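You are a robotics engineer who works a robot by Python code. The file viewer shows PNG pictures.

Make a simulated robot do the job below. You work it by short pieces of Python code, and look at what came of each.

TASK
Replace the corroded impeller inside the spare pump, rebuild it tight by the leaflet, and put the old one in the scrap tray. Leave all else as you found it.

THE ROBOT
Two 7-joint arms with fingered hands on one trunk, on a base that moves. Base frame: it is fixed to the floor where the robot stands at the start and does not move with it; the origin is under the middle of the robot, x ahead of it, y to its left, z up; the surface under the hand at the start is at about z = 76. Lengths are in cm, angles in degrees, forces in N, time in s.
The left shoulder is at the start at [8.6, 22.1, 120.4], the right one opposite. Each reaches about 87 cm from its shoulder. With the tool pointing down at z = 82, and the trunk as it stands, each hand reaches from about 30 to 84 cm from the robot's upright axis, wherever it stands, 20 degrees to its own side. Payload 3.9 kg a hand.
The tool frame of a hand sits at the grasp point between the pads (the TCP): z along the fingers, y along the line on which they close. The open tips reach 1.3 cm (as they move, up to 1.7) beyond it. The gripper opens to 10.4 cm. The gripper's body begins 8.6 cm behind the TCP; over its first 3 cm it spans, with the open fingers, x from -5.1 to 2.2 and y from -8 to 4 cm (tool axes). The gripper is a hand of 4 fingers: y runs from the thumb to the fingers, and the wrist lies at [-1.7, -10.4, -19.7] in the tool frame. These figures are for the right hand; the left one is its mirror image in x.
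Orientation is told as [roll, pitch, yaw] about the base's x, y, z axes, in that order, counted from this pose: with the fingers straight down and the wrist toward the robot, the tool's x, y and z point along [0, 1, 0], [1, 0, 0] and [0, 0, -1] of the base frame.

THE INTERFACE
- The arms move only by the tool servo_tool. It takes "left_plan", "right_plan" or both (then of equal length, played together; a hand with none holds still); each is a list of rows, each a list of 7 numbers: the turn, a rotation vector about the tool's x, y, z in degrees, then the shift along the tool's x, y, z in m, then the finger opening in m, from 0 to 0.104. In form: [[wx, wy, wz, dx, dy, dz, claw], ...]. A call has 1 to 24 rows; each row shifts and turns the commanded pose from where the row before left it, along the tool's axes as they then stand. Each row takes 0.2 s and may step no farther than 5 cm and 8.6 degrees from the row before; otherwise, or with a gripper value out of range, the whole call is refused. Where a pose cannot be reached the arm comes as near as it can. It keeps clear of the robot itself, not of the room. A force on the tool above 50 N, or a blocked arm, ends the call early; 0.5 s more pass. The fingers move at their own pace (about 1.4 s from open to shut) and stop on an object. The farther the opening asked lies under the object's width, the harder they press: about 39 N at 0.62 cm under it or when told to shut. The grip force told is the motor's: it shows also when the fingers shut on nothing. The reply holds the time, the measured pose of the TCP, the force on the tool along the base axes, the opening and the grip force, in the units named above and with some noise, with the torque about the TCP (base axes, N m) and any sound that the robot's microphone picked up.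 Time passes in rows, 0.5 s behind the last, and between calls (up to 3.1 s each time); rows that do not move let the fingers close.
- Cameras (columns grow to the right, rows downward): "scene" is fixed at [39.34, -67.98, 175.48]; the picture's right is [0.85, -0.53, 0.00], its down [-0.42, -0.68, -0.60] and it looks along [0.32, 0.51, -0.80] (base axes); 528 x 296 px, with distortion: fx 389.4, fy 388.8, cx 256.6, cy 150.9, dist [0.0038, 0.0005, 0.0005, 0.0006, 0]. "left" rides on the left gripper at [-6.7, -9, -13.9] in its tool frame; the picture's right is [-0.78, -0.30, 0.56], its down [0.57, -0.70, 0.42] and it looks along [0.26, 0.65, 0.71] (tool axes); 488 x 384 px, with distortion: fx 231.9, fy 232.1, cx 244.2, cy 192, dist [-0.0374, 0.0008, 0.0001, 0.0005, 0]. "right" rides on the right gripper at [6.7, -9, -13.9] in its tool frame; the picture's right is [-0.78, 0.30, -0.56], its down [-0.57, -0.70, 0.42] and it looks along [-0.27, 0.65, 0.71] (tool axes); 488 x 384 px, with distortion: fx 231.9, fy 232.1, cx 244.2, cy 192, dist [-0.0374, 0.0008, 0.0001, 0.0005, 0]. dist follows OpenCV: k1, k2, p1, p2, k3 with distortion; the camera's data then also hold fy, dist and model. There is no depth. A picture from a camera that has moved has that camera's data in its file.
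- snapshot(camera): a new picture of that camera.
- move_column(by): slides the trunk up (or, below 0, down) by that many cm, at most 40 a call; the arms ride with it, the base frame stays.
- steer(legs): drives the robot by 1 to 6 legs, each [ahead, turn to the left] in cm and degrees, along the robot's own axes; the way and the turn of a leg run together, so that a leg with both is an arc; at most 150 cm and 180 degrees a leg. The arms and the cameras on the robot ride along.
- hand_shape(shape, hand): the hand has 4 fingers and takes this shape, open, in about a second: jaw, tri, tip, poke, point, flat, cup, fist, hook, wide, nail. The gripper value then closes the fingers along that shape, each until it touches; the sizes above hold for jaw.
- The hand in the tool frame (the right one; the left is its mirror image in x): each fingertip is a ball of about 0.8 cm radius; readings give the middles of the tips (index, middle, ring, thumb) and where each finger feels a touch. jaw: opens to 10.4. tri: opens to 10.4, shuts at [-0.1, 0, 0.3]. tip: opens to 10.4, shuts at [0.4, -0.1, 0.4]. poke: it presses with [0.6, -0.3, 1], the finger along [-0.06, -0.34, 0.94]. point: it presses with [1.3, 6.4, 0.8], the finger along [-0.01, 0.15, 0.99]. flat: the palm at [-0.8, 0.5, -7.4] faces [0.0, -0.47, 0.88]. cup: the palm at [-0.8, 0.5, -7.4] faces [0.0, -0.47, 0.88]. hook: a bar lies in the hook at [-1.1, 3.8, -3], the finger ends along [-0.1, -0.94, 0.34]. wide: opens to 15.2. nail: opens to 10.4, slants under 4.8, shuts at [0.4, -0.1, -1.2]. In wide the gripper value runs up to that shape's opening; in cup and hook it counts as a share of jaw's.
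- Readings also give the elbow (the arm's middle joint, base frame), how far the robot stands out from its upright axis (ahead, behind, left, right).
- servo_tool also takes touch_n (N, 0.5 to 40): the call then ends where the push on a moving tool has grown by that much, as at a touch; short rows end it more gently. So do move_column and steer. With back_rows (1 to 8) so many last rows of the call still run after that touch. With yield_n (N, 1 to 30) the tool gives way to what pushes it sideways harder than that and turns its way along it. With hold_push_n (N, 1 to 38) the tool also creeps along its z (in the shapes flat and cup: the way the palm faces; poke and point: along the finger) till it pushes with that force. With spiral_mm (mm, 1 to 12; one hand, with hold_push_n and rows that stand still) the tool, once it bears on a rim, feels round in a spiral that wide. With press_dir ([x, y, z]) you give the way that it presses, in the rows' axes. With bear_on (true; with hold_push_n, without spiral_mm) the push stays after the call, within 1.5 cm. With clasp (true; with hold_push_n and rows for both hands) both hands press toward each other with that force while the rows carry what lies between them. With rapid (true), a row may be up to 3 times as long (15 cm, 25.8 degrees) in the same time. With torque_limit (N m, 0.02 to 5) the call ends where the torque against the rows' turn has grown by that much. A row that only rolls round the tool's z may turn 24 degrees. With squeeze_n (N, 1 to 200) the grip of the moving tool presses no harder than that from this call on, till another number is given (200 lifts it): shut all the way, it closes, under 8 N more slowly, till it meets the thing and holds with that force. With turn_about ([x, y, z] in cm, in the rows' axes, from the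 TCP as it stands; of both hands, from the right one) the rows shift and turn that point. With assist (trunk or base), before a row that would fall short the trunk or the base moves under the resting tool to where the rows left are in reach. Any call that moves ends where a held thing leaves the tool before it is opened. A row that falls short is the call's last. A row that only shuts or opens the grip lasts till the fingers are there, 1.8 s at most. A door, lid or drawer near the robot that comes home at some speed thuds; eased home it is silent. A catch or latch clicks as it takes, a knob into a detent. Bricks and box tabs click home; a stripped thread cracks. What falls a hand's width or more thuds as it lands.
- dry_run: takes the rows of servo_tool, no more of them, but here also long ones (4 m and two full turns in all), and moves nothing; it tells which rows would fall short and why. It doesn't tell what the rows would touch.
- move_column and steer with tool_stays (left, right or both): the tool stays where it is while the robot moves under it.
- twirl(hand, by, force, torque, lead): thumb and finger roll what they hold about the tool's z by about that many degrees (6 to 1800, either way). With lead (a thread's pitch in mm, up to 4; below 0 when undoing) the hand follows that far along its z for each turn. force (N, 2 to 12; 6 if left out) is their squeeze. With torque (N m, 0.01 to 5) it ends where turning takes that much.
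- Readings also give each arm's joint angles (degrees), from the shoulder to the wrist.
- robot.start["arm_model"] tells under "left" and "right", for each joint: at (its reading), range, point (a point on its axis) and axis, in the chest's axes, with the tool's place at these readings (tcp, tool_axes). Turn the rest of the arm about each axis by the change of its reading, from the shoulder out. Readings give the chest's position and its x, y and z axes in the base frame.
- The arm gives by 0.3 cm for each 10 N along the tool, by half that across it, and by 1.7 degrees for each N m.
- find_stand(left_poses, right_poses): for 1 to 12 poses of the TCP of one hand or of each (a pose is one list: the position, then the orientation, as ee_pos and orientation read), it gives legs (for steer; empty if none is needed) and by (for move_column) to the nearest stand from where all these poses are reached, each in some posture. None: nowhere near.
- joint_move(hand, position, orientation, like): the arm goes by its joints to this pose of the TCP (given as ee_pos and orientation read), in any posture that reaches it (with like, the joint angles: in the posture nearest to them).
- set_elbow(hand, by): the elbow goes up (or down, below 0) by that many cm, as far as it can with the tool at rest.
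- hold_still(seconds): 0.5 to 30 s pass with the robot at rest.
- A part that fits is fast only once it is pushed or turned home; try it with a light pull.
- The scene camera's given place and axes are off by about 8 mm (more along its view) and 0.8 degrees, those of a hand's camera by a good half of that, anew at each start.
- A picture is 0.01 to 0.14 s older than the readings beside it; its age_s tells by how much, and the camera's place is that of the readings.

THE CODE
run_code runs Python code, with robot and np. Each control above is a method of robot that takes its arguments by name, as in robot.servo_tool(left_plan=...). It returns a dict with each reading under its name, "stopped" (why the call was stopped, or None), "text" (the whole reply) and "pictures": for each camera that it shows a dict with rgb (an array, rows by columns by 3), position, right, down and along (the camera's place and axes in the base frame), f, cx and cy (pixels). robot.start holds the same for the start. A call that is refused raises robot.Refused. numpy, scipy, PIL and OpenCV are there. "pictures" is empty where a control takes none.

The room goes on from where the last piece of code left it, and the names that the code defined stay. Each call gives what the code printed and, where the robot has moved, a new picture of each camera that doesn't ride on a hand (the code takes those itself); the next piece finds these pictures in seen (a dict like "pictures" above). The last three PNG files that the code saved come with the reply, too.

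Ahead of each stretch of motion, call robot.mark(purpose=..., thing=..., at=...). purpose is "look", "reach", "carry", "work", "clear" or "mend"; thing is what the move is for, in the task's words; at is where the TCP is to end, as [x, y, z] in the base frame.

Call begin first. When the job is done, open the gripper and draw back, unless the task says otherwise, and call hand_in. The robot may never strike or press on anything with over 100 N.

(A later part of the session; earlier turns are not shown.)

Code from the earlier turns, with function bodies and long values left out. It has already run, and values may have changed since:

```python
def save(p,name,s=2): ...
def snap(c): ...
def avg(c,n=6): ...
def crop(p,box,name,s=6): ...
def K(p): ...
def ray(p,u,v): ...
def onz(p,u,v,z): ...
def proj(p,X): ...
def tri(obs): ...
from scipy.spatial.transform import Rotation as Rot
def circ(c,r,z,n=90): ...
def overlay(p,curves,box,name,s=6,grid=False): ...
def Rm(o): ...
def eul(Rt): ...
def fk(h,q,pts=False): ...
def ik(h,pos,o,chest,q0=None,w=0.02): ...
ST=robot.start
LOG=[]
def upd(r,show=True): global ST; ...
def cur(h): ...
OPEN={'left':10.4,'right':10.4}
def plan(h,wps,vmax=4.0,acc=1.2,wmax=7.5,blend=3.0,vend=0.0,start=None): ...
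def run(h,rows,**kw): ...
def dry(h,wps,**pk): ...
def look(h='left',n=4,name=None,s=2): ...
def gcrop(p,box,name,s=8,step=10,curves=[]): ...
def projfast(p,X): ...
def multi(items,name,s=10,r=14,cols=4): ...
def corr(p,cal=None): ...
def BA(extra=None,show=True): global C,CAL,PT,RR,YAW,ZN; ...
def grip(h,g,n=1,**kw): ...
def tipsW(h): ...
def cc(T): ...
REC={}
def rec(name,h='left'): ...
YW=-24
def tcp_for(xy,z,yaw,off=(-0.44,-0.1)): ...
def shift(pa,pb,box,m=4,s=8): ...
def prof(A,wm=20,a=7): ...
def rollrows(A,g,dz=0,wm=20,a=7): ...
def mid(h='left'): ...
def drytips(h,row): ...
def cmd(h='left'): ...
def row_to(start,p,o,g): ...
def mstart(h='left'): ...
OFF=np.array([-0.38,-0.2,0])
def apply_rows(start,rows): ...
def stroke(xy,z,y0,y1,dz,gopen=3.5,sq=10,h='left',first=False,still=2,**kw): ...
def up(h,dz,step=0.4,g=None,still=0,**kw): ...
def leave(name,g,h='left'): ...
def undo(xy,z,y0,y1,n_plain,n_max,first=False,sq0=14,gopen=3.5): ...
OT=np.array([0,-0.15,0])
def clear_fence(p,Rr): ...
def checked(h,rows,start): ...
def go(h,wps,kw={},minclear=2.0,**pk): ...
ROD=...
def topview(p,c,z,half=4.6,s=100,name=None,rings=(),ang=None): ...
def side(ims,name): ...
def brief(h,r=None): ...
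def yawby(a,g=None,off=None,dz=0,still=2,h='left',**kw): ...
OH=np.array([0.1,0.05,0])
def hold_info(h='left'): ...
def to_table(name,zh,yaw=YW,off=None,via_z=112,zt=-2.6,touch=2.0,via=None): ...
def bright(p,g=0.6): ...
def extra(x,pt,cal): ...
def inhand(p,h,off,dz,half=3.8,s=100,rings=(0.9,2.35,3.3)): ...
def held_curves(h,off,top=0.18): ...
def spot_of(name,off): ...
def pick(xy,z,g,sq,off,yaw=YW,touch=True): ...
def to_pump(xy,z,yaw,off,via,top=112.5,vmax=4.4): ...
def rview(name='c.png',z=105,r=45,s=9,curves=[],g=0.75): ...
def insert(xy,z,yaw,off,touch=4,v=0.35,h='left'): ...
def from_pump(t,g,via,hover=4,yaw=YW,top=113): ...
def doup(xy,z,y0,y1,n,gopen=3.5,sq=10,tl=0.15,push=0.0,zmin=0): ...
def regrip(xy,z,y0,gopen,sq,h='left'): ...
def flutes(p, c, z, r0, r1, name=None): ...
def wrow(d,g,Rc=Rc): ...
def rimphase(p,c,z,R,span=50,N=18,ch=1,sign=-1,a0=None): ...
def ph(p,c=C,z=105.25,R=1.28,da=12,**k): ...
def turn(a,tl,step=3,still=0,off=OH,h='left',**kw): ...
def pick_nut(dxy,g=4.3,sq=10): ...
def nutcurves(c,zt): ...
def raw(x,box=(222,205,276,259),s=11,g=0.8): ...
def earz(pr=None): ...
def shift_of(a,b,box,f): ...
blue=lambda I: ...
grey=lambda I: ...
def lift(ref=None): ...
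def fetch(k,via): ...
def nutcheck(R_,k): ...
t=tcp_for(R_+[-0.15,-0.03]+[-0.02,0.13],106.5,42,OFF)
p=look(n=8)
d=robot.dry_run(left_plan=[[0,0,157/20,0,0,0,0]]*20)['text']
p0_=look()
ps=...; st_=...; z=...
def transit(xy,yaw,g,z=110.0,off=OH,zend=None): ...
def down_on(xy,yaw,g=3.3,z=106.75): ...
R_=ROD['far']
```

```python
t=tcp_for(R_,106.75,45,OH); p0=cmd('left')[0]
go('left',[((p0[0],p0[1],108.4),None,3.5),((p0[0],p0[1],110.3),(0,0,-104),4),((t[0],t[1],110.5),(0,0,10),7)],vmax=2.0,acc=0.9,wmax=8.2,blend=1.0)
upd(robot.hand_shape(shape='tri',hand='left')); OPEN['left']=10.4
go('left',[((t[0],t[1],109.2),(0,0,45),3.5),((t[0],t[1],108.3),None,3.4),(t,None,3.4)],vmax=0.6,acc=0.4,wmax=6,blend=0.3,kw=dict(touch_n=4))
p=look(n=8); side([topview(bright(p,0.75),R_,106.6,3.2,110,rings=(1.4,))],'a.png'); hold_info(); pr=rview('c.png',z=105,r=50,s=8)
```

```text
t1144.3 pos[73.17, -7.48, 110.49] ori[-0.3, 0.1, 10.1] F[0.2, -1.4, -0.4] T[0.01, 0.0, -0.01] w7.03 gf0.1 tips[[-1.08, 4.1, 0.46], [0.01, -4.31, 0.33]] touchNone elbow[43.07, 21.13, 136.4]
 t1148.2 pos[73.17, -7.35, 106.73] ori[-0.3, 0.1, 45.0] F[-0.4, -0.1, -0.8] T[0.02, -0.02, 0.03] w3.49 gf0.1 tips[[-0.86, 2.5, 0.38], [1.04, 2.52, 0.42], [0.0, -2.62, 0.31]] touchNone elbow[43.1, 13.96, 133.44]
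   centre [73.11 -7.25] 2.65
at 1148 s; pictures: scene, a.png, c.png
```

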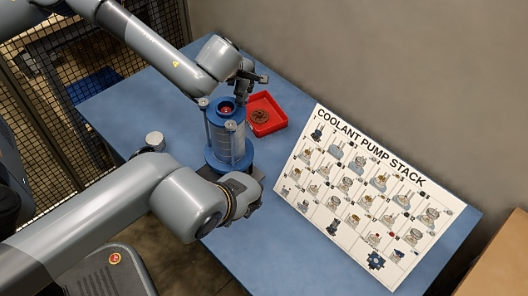

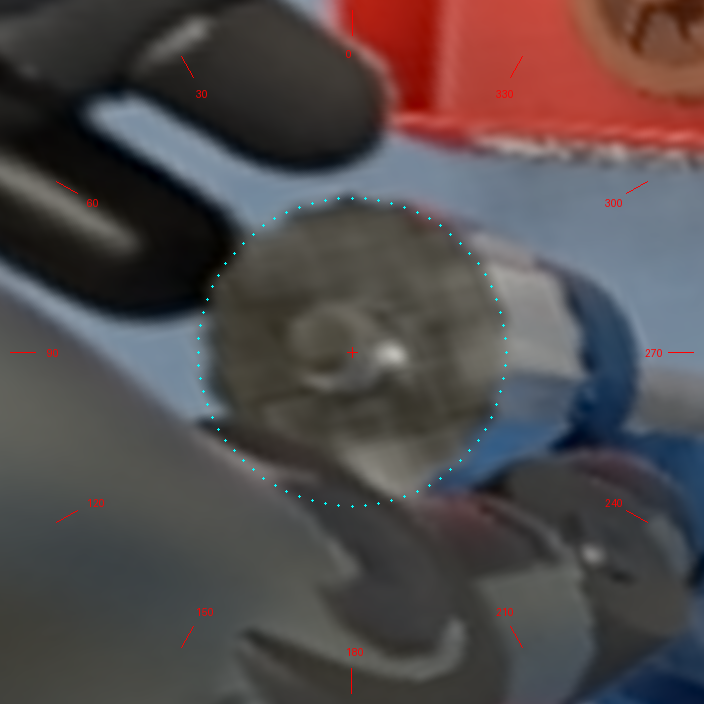

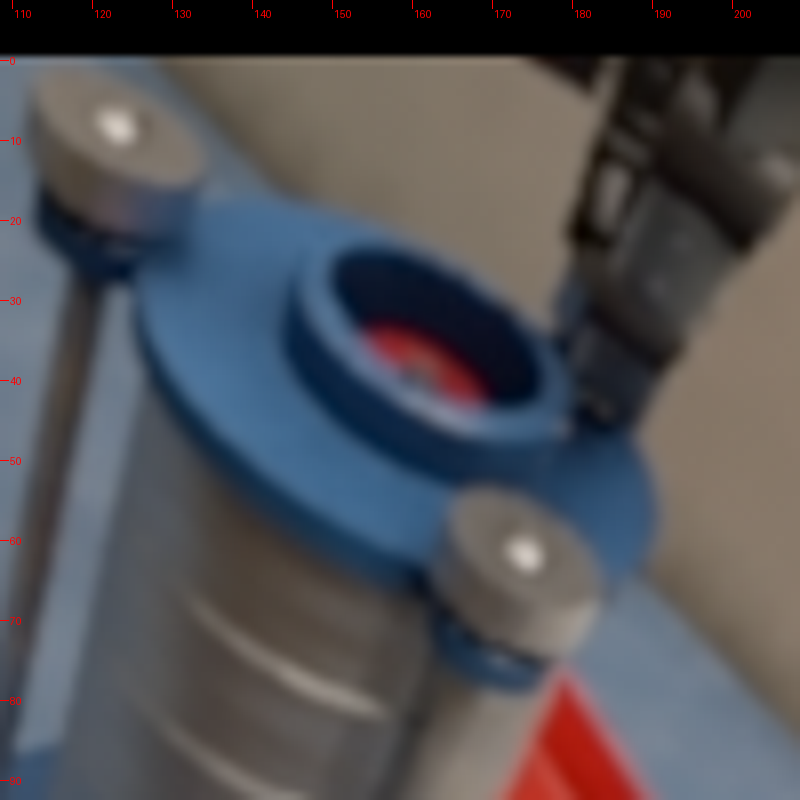

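```python
robot.mark(purpose='work',thing='thumb nut',at=list(tcp_for(R_,106.65,-95,OH)))
run('left',[[0,0,0,0,0,0.0008,0],[0]*7,[0]*7],squeeze_n=24); hold_info()
r=turn(138,0.13,step=6); hold_info()
p=look(n=8); side([topview(bright(p,0.75),R_,106.6,3.2,110,rings=(1.4,))],'a.png'); pr=rview('c.png',z=105,r=50,s=8)
```

```text
t1150.0 pos[73.2, -7.41, 106.65] ori[-0.3, 0.1, 45.0] F[1.18, -1.33, 0.87] T[0.0, -0.02, -0.03] w1.83 gf23.3 tips[[-0.85, 1.64, 0.48], [1.06, 1.62, 0.29], [0.03, -1.79, 0.17]] touch[[-0.49, 1.17, 0.51], [0.77, 1.26, 0.28], None, [-0.05, -1.39, 0.19]] elbow[42.98, 13.8, 133.07]
   centre [73.18 -7.31] 1.84
 t1152.9 pos[72.98, -7.46, 106.69] ori[0.2, -0.1, 4.1] F[0.2, 1.2, -0.6] T[0.03, -0.09, 0.12] w1.8 gf24.1 tips[[-0.85, 1.64, 0.48], [1.12, 1.58, 0.45], [0.03, -1.79, 0.17]] touch[[-0.51, 1.15, 0.36], [0.83, 1.41, 0.42], None, [-0.03, -1.22, 0.17]] elbow[43.49, 21.97, 135.24]
  STOP: stopped in row 8 (left hand): the torque grew by the amount asked; the commanded pose is now the measured one
   centre [73.03 -7.37] 1.84
at 1153 s; pictures: scene, a.png, c.png
```

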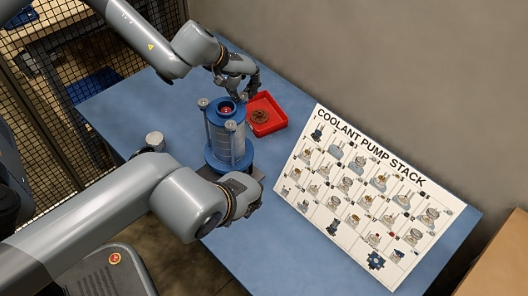

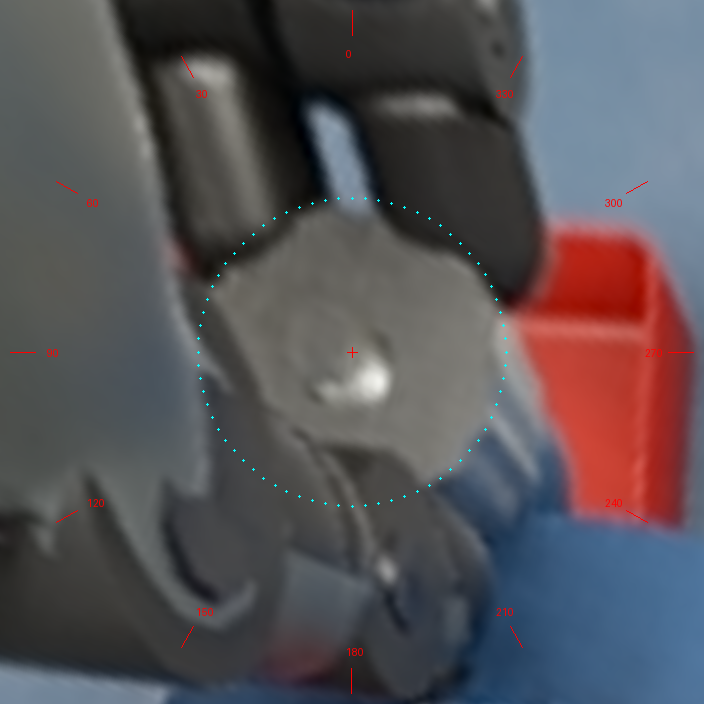

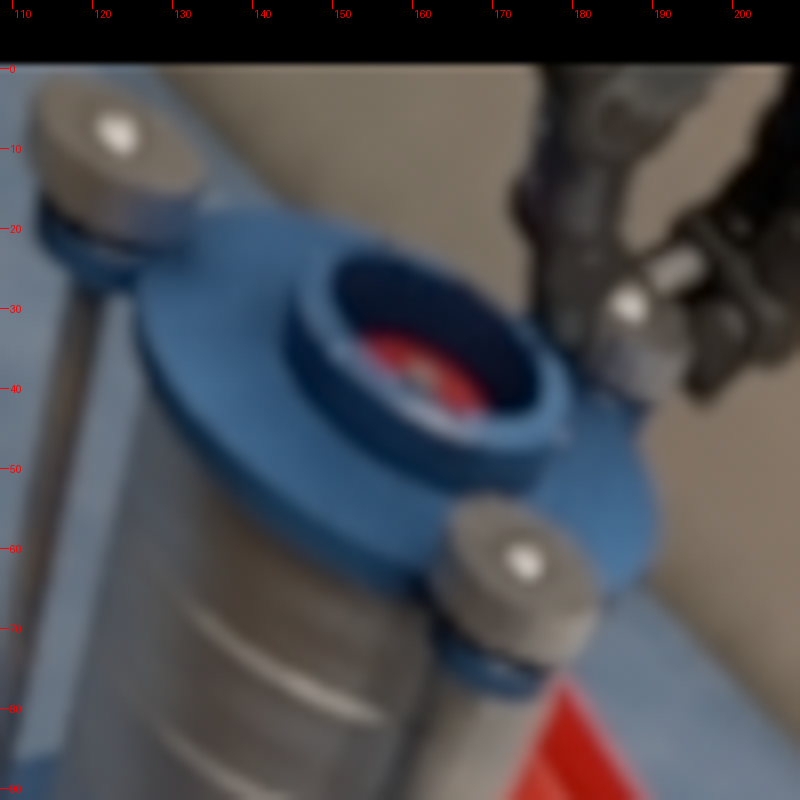

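```python
T0=ST['left_wrist_torque'][2]
r=turn(60,0.27-T0,step=2.5,squeeze_n=26); hold_info()
p=look(n=8); side([topview(bright(p,0.75),R_,106.6,3.2,110,rings=(1.4,))],'a.png'); pr=rview('c.png',z=105,r=50,s=8)
```

```text
t1158.7 pos[73.01, -7.26, 106.62] ori[0.2, 0.2, -28.5] F[-0.7, 0.0, 0.6] T[-0.01, -0.02, 0.2] w1.77 gf26.2 tips[[-0.85, 1.64, 0.48], [1.1, 1.58, 0.35], [0.03, -1.79, 0.17]] touch[[-0.58, 1.2, 0.39], [0.74, 1.34, 0.32], None, [-0.01, -1.22, 0.19]] elbow[43.67, 26.48, 133.79]
  STOP: stopped in row 14 (left hand): the torque grew by the amount asked; the commanded pose is now the measured one
   centre [73.09 -7.21] 1.84
at 1159 s; pictures: scene, a.png, c.png
```

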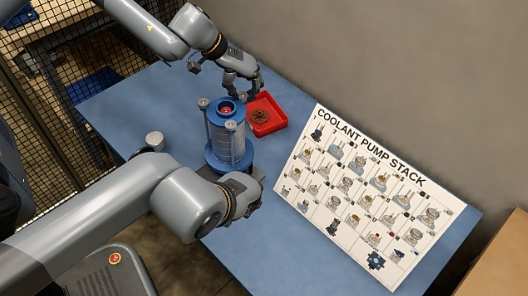

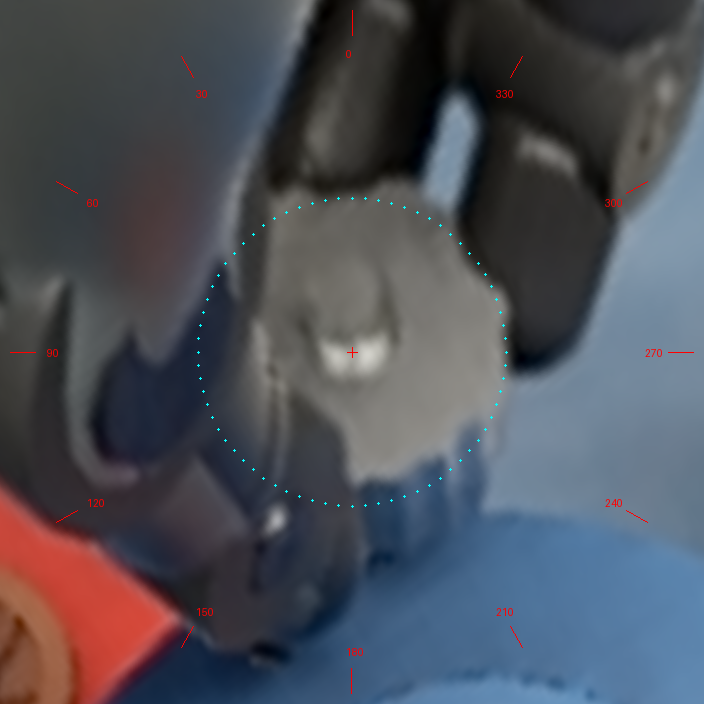

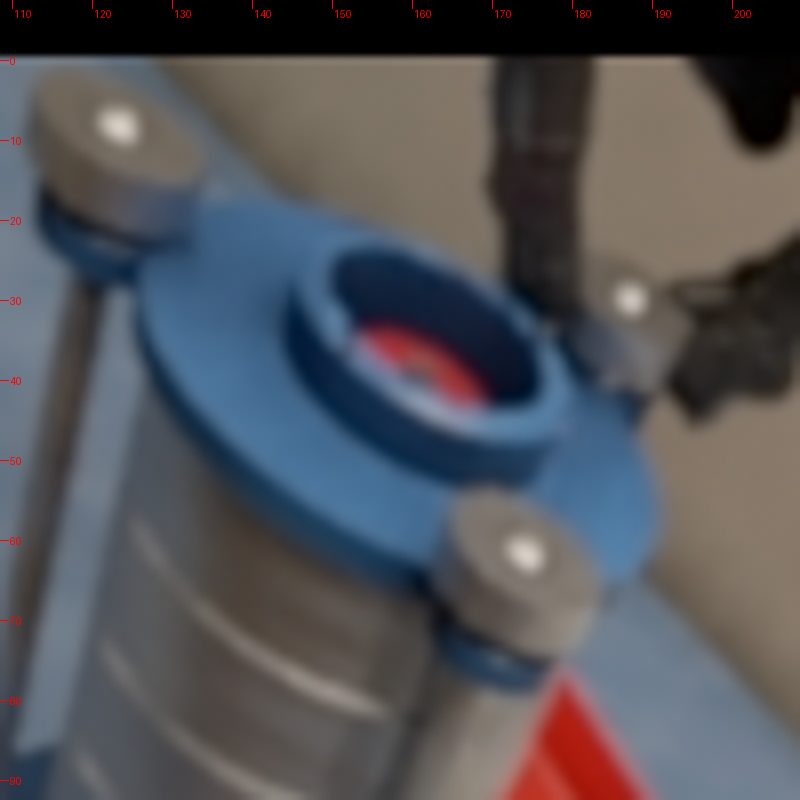

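```python
r=turn(40,0.12,step=2.0); hold_info()
p=look(n=8); side([topview(bright(p,0.75),R_,106.6,3.2,110,rings=(1.4,))],'a.png'); pr=rview('c.png',z=105,r=50,s=8)
```

```text
t1162.8 pos[73.07, -7.13, 106.6] ori[0.2, 0.0, -49.9] F[-0.6, 0.6, -0.2] T[-0.07, 0.01, 0.31] w1.77 gf26.1 tips[[-0.85, 1.64, 0.48], [1.1, 1.58, 0.35], [0.03, -1.79, 0.17]] touch[[-0.6, 1.2, 0.38], [0.79, 1.27, 0.26], None, [-0.02, -1.29, 0.19]] elbow[44.38, 28.07, 131.25]
  STOP: stopped in row 12 (left hand): the torque grew by the amount asked; the commanded pose is now the measured one
   centre [73.16 -7.12] 1.84
at 1163 s; pictures: scene, a.png, c.png
```

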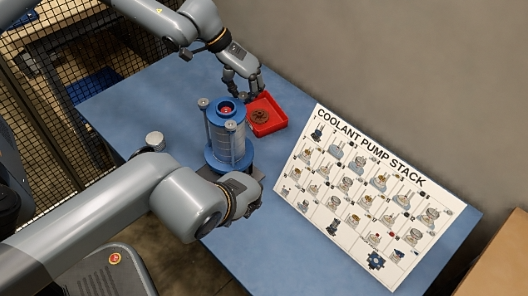

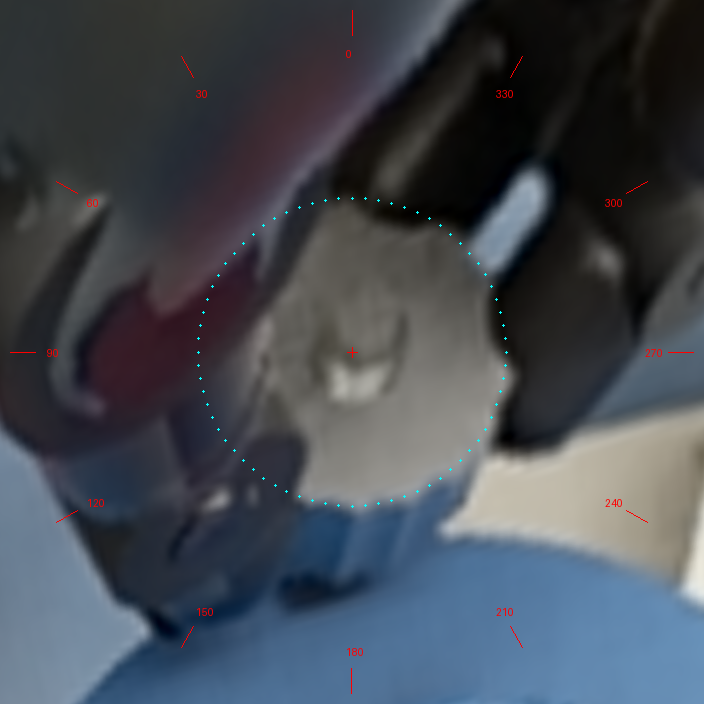

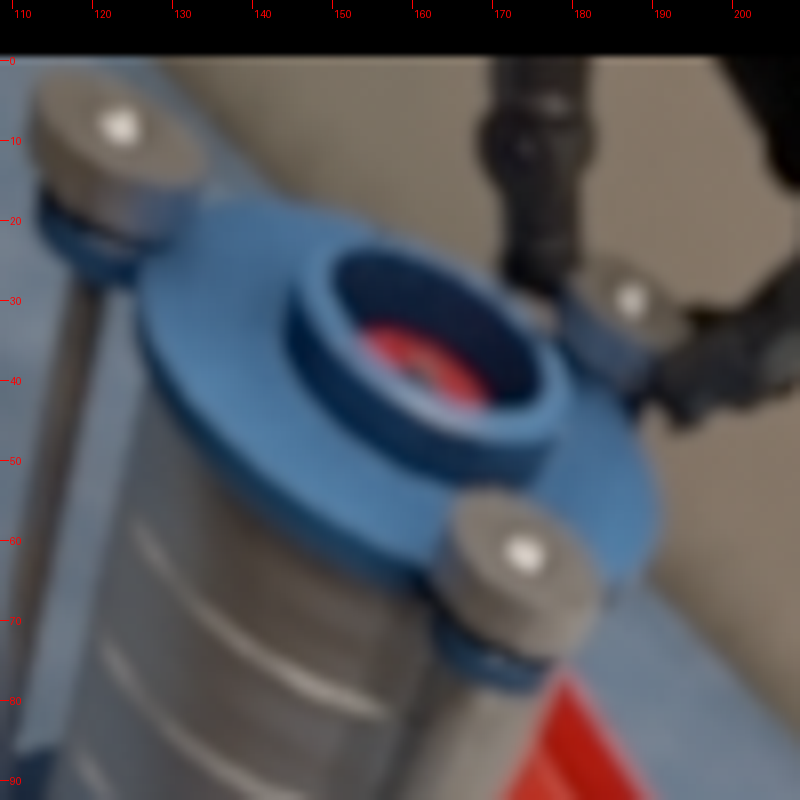

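```python
def hop(R_,yaw,g=3.4,z=106.68):
    p0=cmd('left')[0]; y0=eul(cur('left')[1])[2]; t=tcp_for(R_,z,yaw,OH)
    robot.mark(purpose='reach',thing='thumb nut',at=list(t))
    go('left',[((p0[0],p0[1],108.4),None,3.3),((p0[0],p0[1],109.8),(0,0,y0+0.05*(yaw-y0)),g),((t[0],t[1],109.8),(0,0,yaw),g),((t[0],t[1],108.5),None,g)],vmax=2.0,acc=0.7,wmax=7.5,blend=0.9)
    r=go('left',[(t,None,g)],vmax=0.5,acc=0.4,kw=dict(touch_n=4)); hold_info(); return r
leave('thumb nut',3.3)
R_=ROD['nr']; r=hop(R_,-20)
assert not r['stopped']
robot.mark(purpose='work',thing='thumb nut',at=list(cur('left')[0]))
grip('left',0,3,squeeze_n=26); hold_info(); T0=ST['left_wrist_torque'][2]
r=turn(57,0.29,step=2.5); hold_info()
p=look(n=8); side([topview(bright(p,0.75),R_,106.6,3.2,110,rings=(1.4,))],'a.png'); pr=rview('c.png',z=105,r=50,s=8)
```

```text
t1164.2 pos[73.08, -7.15, 106.58] ori[0.2, 0.0, -50.5] F[-0.15, 0.09, 0.23] T[0.0, 0.04, -0.01] w3.28 gf0.1 tips[[-0.9, 2.39, 0.37], [1.11, 2.47, 0.39], [0.02, -2.61, 0.38]] touchNone elbow[44.6, 28.11, 131.12]
 t1166.5 pos[65.67, -14.05, 108.49] ori[-0.1, 0.1, -19.9] F[0.3, -0.2, -0.6] T[0.0, -0.01, -0.01] w3.1 gf0.0 tips[[-0.9, 2.47, 0.37], [1.11, 2.47, 0.39], [0.03, -2.54, 0.39]] touchNone elbow[42.55, 22.51, 136.83]
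 t1168.0 pos[65.74, -14.05, 106.78] ori[-0.1, 0.1, -19.9] F[-1.1, 0.4, 0.2] T[0.0, 0.0, -0.01] w3.1 gf0.1 tips[[-0.9, 2.47, 0.37], [1.11, 2.47, 0.39], [0.03, -2.54, 0.39]] touchNone elbow[43.12, 22.41, 136.21]
   centre [ 65.84 -13.97] 2.61
 t1169.5 pos[65.58, -14.17, 106.77] ori[-0.1, 0.0, -19.7] F[-0.46, -0.14, 0.12] T[-0.04, 0.01, 0.09] w1.62 gf26.1 tips[[-0.82, 1.67, 0.44], [1.1, 1.61, 0.3], [0.04, -1.89, 0.21]] touch[[-0.54, 1.18, 0.45], [0.79, 1.1, 0.25], None, [0.09, -1.36, 0.32]] elbow[43.12, 22.41, 136.21]
   centre [ 65.62 -14.09] 1.9
 t1175.8 pos[65.84, -13.92, 106.79] ori[-0.1, -0.3, -61.4] F[-0.3, 1.8, 0.6] T[-0.05, -0.05, 0.32] w1.41 gf26.6 tips[[-0.85, 1.72, 0.48], [1.01, 1.46, 0.29], [-0.06, -1.88, 0.38]] touch[[-0.52, 1.3, 0.49], [0.8, 1.02, 0.41], None, [0.03, -1.21, 0.29]] elbow[44.5, 25.96, 132.31]
  STOP: stopped in row 18 (left hand): the torque grew by the amount asked; the commanded pose is now the measured one
   centre [ 65.71 -13.98] 1.87
at 1176 s; pictures: scene, a.png, c.png
```

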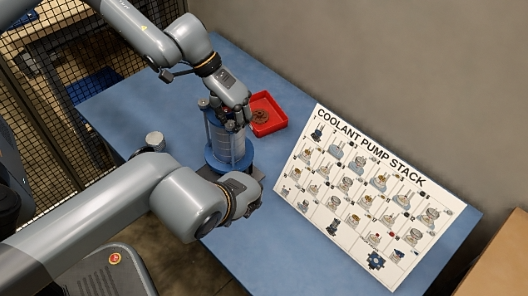

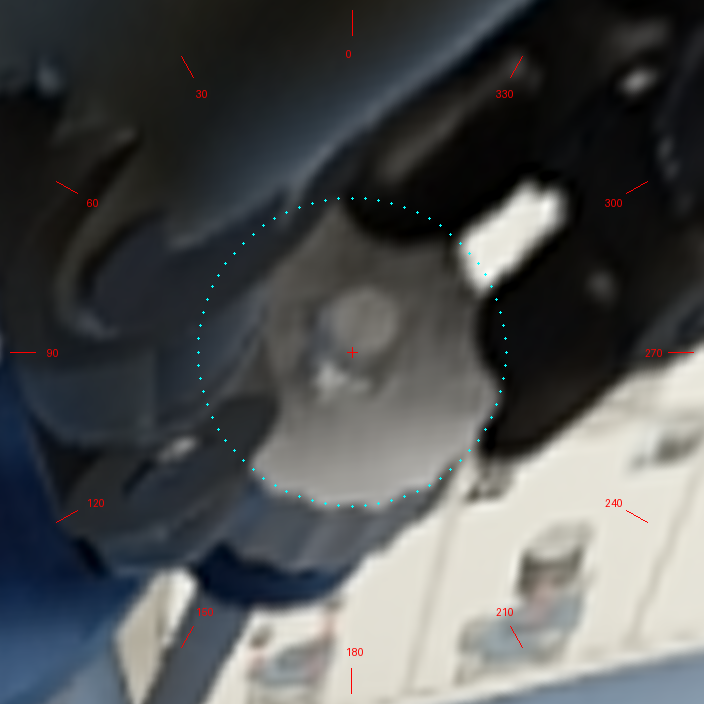

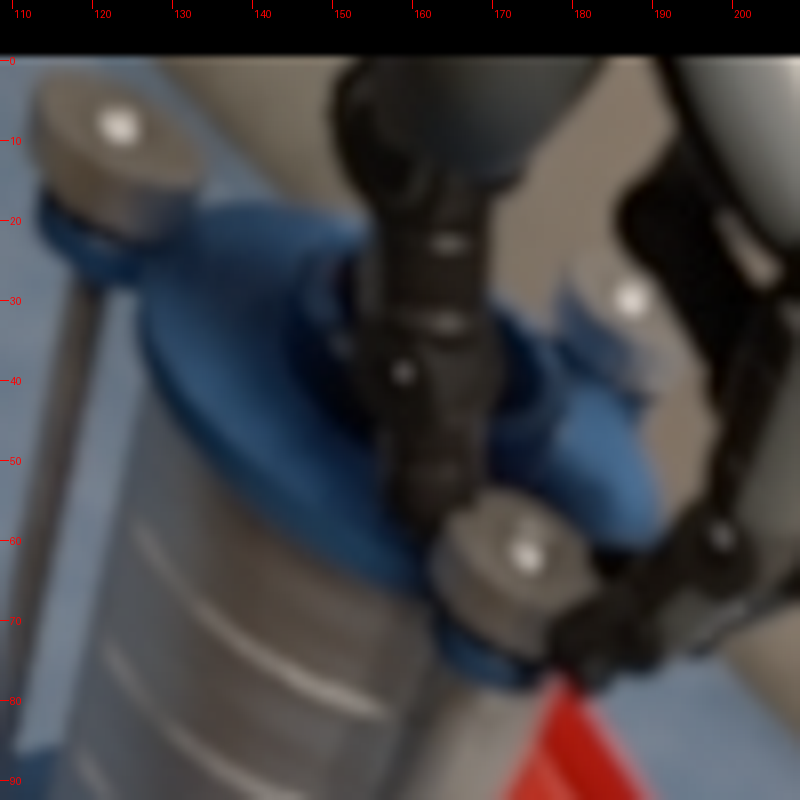

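```python
leave('thumb nut',3.3)
R_=ROD['nl']; r=hop(R_,30,z=106.62)
assert not r['stopped']
robot.mark(purpose='work',thing='thumb nut',at=list(cur('left')[0]))
grip('left',0,3,squeeze_n=26); hold_info(); T0=ST['left_wrist_torque'][2]
r=turn(66,max(0.2,0.31-max(T0,0)),step=2.75); hold_info()
p=look(n=8); side([topview(bright(p,0.75),R_,106.6,3.2,110,rings=(1.4,))],'a.png'); pr=rview('c.png',z=105,r=50,s=8)
```

```text
t1177.2 pos[65.86, -13.95, 106.77] ori[0.0, -0.2, -61.7] F[-0.15, 0.86, 0.2] T[0.0, 0.03, 0.01] w3.49 gf0.0 tips[[-1.0, 2.55, 0.43], [1.05, 2.49, 0.3], [-0.08, -2.59, 0.26]] touchNone elbow[44.23, 26.04, 131.79]
 t1181.0 pos[63.48, -4.52, 108.46] ori[-0.1, -0.1, 29.9] F[0.5, 0.4, -0.2] T[-0.01, 0.03, 0.0] w3.5 gf0.0 tips[[-0.89, 2.48, 0.43], [1.05, 2.49, 0.3], [-0.08, -2.59, 0.26]] touchNone elbow[40.46, 22.46, 140.0]
 t1182.5 pos[63.56, -4.34, 106.57] ori[-0.1, -0.1, 29.9] F[-0.4, -0.7, 0.0] T[-0.03, 0.0, -0.03] w3.5 gf0.0 tips[[-0.89, 2.48, 0.43], [1.05, 2.49, 0.3], [-0.08, -2.59, 0.26]] touchNone elbow[41.09, 22.03, 139.27]
   centre [63.55 -4.24] 2.63
 t1184.0 pos[63.58, -4.37, 106.53] ori[-0.1, -0.2, 29.8] F[0.34, 0.0, 0.09] T[0.03, -0.03, -0.04] w1.87 gf18.2 tips[[-0.83, 1.57, 0.45], [1.04, 1.56, 0.3], [0.09, -1.89, 0.22]] touch[[-0.5, 1.23, 0.36], [0.79, 1.09, 0.38], None, [0.06, -1.46, 0.2]] elbow[41.09, 22.03, 139.27]
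   centre [63.5 -4.3] 1.85
 t1189.9 pos[63.52, -4.33, 106.54] ori[0.2, -0.2, -8.8] F[-0.8, -2.6, 0.0] T[-0.01, 0.01, 0.3] w1.57 gf25.9 tips[[-0.79, 1.48, 0.41], [1.11, 1.44, 0.32], [0.08, -1.9, 0.26]] touch[[-0.61, 1.04, 0.37], [0.72, 1.14, 0.28], None, [0.07, -1.41, 0.37]] elbow[40.26, 29.3, 138.44]
  STOP: stopped in row 15 (left hand): the torque grew by the amount asked; the commanded pose is now the measured one
   centre [63.46 -4.19] 1.81
at 1190 s; pictures: scene, a.png, c.png
```

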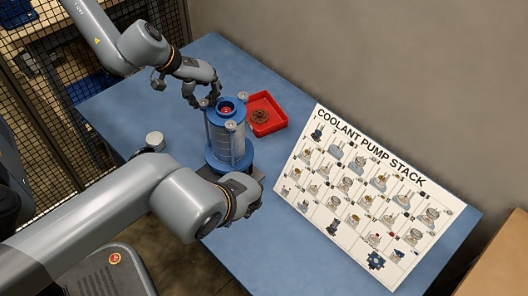

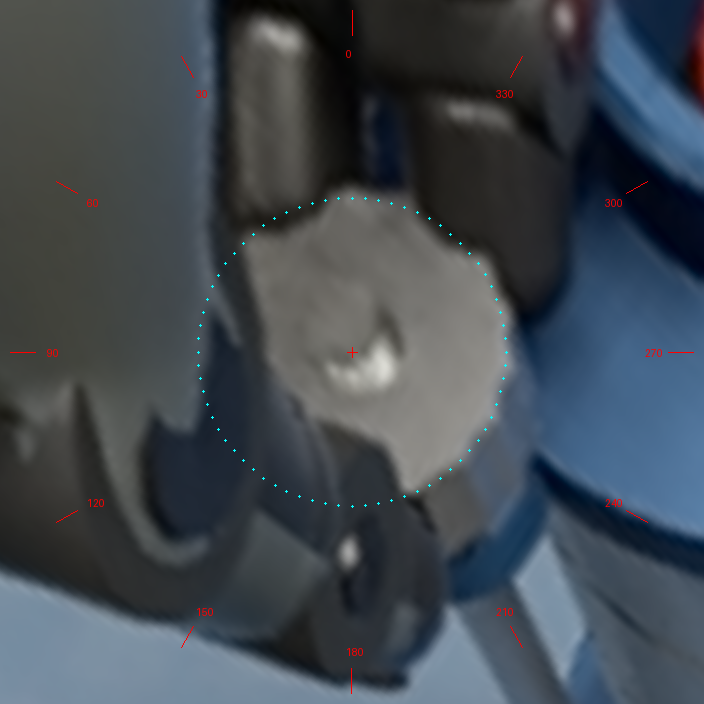

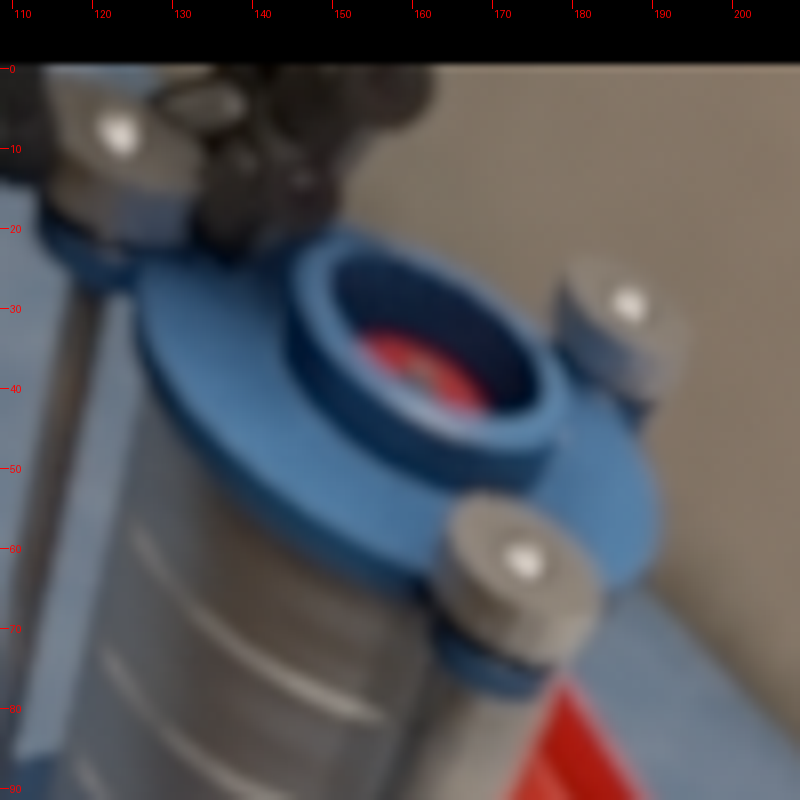

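```python
leave('thumb nut',3.2)
sxy=spot_of('strainer_table',OT); t=tcp_for(sxy,79.0,YW,OT); print(sxy,t)
robot.mark(purpose='reach',thing='strainer',at=list(t))
p0=cmd('left')[0]
go('left',[((p0[0],p0[1],108.6),None,3.2),((p0[0],p0[1],111),None,3.8),((56,9,108),(0,0,YW),7.0),(t+[0,0,14],None,7.4),(t+[0,0,4.5],None,7.4)],blend=2.5,vmax=4.2)
p=look(n=8,name='b.png')
side([topview(p,sxy,zz,4,100,rings=(2.9,)) for zz in (79.5,)]+[topview(REC['strainer_table']['view'],sxy,79.5,4,100,rings=(2.9,))],'a.png'); pr=rview('c.png',z=105,r=50,s=8)
```

```text
t1191.3 pos[63.48, -4.28, 106.49] ori[0.1, -0.1, -9.3] F[-0.44, -0.14, 0.16] T[-0.01, 0.0, -0.01] w3.26 gf0.0 tips[[-0.96, 2.42, 0.47], [1.08, 2.39, 0.38], [-0.04, -2.47, 0.43]] touchNone elbow[40.36, 29.23, 138.64]
[52.70286379 14.1007704 ] [52.83989561 14.03975991 79.        ]
Traceback (most recent call last):
  File "code151", line 5, in <module>
    go('left',[((p0[0],p0[1],108.6),None,3.2),((p0[0],p0[1],111),None,3.8),((56,9,108),(0,0,YW),7.0),(t+[0,0,14],None,7.4),(t+[0,0,4.5],None,7.4)],blend=2.5,vmax=4.2)
    ~~^^^^^^^^^^^^^^^^^^^^^^^^^^^^^^^^^^^^^^^^^^^^^^^^^^^^^^^^^^^^^^^^^^^^^^^^^^^^^^^^^^^^^^^^^^^^^^^^^^^^^^^^^^^^^^^^^^^^^^^^^^^^^^^^^^^^^^^^^^^^^^^^^^^^^^^^^^^^^^^^
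  File "code42", line 20, in go
    if m<minclear: raise Exception(f'fence clearance {m:.1f}')
                   ^^^^^^^^^^^^^^^^^^^^^^^^^^^^^^^^^^^^^^^^^^^
Exception: fence clearance 1.7
at 1191 s; pictures: scene
```

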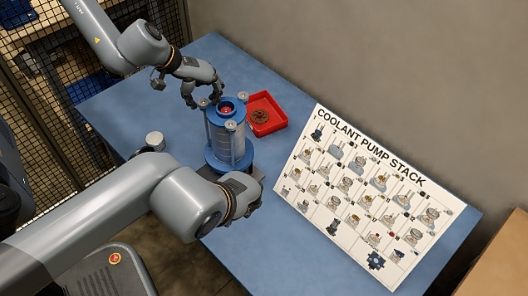

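```python
for r in LOG[:12]: print(r['time'],r['left_ee_pos'],r['left_orientation'],r['left_elbow'],r['robot x, y, heading'])
st=cmd('left'); p0=st[0]
for yw in (-24,-10,0,15):
  for via in ((56,9,108),(55,5,104),(54,7,98)):
    t=tcp_for(sxy,79.0,yw,OT)
    rows=plan('left',[((p0[0],p0[1],108.6),None,3.2),((p0[0],p0[1],111),None,3.8),((57,2,110),None,5),(via,(0,0,yw),7.0),(t+[0,0,10],None,7.4),(t+[0,0,0],None,7.4)],start=st,blend=2.5,vmax=4.2)
    print(yw,via,len(rows),round(checked('left',rows,st),1))
```

```text
2.5 [60.95, 16.57, 116.36] [0.0, 0.0, 0.0] [38.56, 39.38, 110.67] [8.89, -0.08, 0.0]
3.4 [60.97, 16.56, 116.34] [0.0, 0.0, 0.0] [38.44, 39.65, 110.62] [8.88, -0.08, 0.0]
5.9 [67.36, -9.1, 113.3] [0.1, 0.0, -17.8] [46.26, 25.8, 118.26] [8.88, -0.08, 0.0]
7.4 [67.58, -8.76, 108.24] [-0.1, -0.2, -24.4] [45.68, 27.23, 115.71] [8.89, -0.08, 0.0]
9.1 [67.59, -8.75, 108.26] [-0.1, -0.2, -24.3] [45.68, 27.23, 115.71] [8.89, -0.08, 0.0]
11.4 [67.47, -8.81, 111.52] [-0.1, -0.2, -24.3] [45.97, 26.83, 116.97] [8.89, -0.08, 0.0]
15.1 [52.74, 14.04, 81.01] [0.1, 0.3, -23.9] [20.14, 45.17, 101.97] [8.88, -0.08, 0.0]
17.7 [52.84, 14.04, 79.0] [0.1, 0.3, -23.9] [19.46, 44.5, 101.46] [8.89, -0.08, 0.0]
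19.2 [52.97, 14.14, 79.14] [0.1, 0.3, -23.9] [19.69, 44.53, 101.6] [8.89, -0.08, 0.0]
22.5 [63.44, -4.41, 111.92] [0.0, 0.0, -10.2] [45.12, 28.73, 114.82] [8.88, -0.08, 0.0]
23.4 [63.44, -4.37, 111.91] [0.0, -0.1, -10.2] [45.23, 28.88, 114.92] [8.89, -0.08, 0.0]
30.7 [63.54, -4.13, 108.69] [0.0, -0.1, 5.0] [45.28, 29.05, 117.64] [8.89, -0.08, 0.0]
-24 (56, 9, 108) 16 2.0
-24 (55, 5, 104) 15 2.1
-24 (54, 7, 98) 15 2.1
-10 (56, 9, 108) 16 2.9
-10 (55, 5, 104) 15 3.0
-10 (54, 7, 98) 15 3.0
0 (56, 9, 108) 16 3.9
0 (55, 5, 104) 15 4.0
0 (54, 7, 98) 15 4.0
15 (56, 9, 108) 17 5.9
15 (55, 5, 104) 16 6.1
15 (54, 7, 98) 15 6.1
at 1191 s; pictures: scene
```

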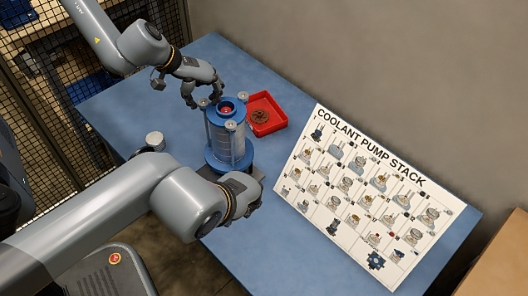

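```python
t=tcp_for(sxy,79.0,0,OT)
robot.mark(purpose='reach',thing='strainer',at=list(t))
go('left',[((p0[0],p0[1],108.6),None,3.2),((p0[0],p0[1],111),None,3.8),((57,3,110),(0,0,-3),5.5),((54,10,99),(0,0,0),7.2),(t+[0,0,10],None,7.5),(t+[0,0,3.5],None,7.5)],blend=2.5,vmax=4.2)
p=look(n=8,name='b.png')
side([topview(p,sxy,79.5,4,100,rings=(2.9,)),topview(REC['strainer_table']['view'],sxy,79.5,4,100,rings=(2.9,))],'a.png'); pr=rview('c.png',z=105,r=50,s=8)
```

```text
Traceback (most recent call last):
  File "code153", line 3, in <module>
    go('left',[((p0[0],p0[1],108.6),None,3.2),((p0[0],p0[1],111),None,3.8),((57,3,110),(0,0,-3),5.5),((54,10,99),(0,0,0),7.2),(t+[0,0,10],None,7.5),(t+[0,0,3.5],None,7.5)],blend=2.5,vmax=4.2)
    ~~^^^^^^^^^^^^^^^^^^^^^^^^^^^^^^^^^^^^^^^^^^^^^^^^^^^^^^^^^^^^^^^^^^^^^^^^^^^^^^^^^^^^^^^^^^^^^^^^^^^^^^^^^^^^^^^^^^^^^^^^^^^^^^^^^^^^^^^^^^^^^^^^^^^^^^^^^^^^^^^^^^^^^^^^^^^^^^^^^^^^^^^^^
  File "code42", line 23, in go
    if not d.startswith('every'): raise Exception(d)
                                  ^^^^^^^^^^^^^^^^^^
Exception: left hand would fall short: row 8, 9 (row 8: joint 3, 4 at its end (1 is at the shoulder); short by 3.8 cm and 1.0 degrees; another posture of the arm reaches the last pose; with assist the robot looks for a place from which the rows are in reach)
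left fingertips at the last pose, as now bent (base frame): [[55.2, 13.2, 82.1], [55.2, 15.2, 82.1], [52.1, 17.1, 88.0], [50.3, 14.1, 82.2]]
at 1191 s; pictures: scene
```

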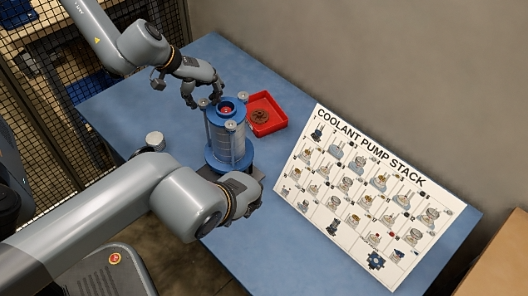

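```python
print(ST['left_joint angles'])
for yw in (0,-10,-20):
  for v1,v2 in (((62,6,110),(59,12,95)),((63,8,110),(60,13,92)),((60,6,109),(56,12,93))):
    t=tcp_for(sxy,79.0,yw,OT)
    rows=plan('left',[((p0[0],p0[1],108.6),None,3.2),((p0[0],p0[1],111),None,3.8),(v1,(0,0,-9),5.5),(v2,(0,0,yw),7.2),(t+[0,0,7],None,7.5),(t+[0,0,0],None,7.5)],start=st,blend=3.5,vmax=4.0)
    print(yw,v1,v2,len(rows),round(checked('left',rows,st),1),robot.dry_run(left_plan=rows)['text'][:110].replace('\n',' '))
```

```text
[121.4, 47.8, -108.8, 118.1, 72.3, -54.4, 94.6]
0 (62, 6, 110) (59, 12, 95) 16 4.4 every row is in reach left fingertips at the last pose, as now bent (base frame): [[55.3, 13.2, 78.6], [55.3, 
0 (63, 8, 110) (60, 13, 92) 16 4.4 every row is in reach left fingertips at the last pose, as now bent (base frame): [[55.2, 13.2, 78.6], [55.2, 
0 (60, 6, 109) (56, 12, 93) 15 4.4 every row is in reach left fingertips at the last pose, as now bent (base frame): [[55.2, 13.2, 78.6], [55.2, 
-10 (62, 6, 110) (59, 12, 95) 16 3.4 every row is in reach left fingertips at the last pose, as now bent (base frame): [[55.1, 12.7, 78.6], [55.4, 
-10 (63, 8, 110) (60, 13, 92) 16 3.4 every row is in reach left fingertips at the last pose, as now bent (base frame): [[55.0, 12.7, 78.6], [55.4, 
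-10 (60, 6, 109) (56, 12, 93) 15 3.4 every row is in reach left fingertips at the last pose, as now bent (base frame): [[55.0, 12.7, 78.6], [55.4, 
-20 (62, 6, 110) (59, 12, 95) 16 2.7 every row is in reach left fingertips at the last pose, as now bent (base frame): [[54.8, 12.4, 78.6], [55.5, 
-20 (63, 8, 110) (60, 13, 92) 16 2.7 every row is in reach left fingertips at the last pose, as now bent (base frame): [[54.8, 12.4, 78.6], [55.5, 
-20 (60, 6, 109) (56, 12, 93) 15 2.7 every row is in reach left fingertips at the last pose, as now bent (base frame): [[54.8, 12.3, 78.6], [55.5,
at 1191 s; pictures: scene
```

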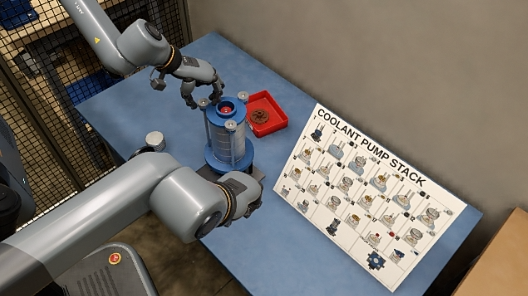

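```python
YS=-5; t=tcp_for(sxy,79.0,YS,OT)
robot.mark(purpose='reach',thing='strainer',at=list(t))
go('left',[((p0[0],p0[1],108.6),None,3.2),((p0[0],p0[1],111),None,3.8),((62,6,110),(0,0,-8),5.5),((58,12,95),(0,0,YS),7.2),(t+[0,0,8],None,7.5),(t+[0,0,3.2],None,7.5)],blend=3.5,vmax=4.0)
p=look(n=8,name='b.png')
side([topview(p,sxy,79.5,4,100,rings=(2.9,)),topview(REC['strainer_table']['view'],sxy,79.5,4,100,rings=(2.9,))],'a.png'); pr=rview('c.png',z=105,r=50,s=8)
```

```text
t1194.7 pos[52.82, 14.07, 82.17] ori[0.0, -0.3, -5.2] F[0.2, -0.1, -1.0] T[0.04, 0.02, 0.01] w7.34 gf0.1 tips[[-1.08, 4.47, 0.4], [1.07, 4.48, 0.41], [-0.02, -4.64, 0.31]] touchNone elbow[36.67, 43.67, 122.77]
at 1195 s; pictures: scene, b.png, a.png, c.png
```

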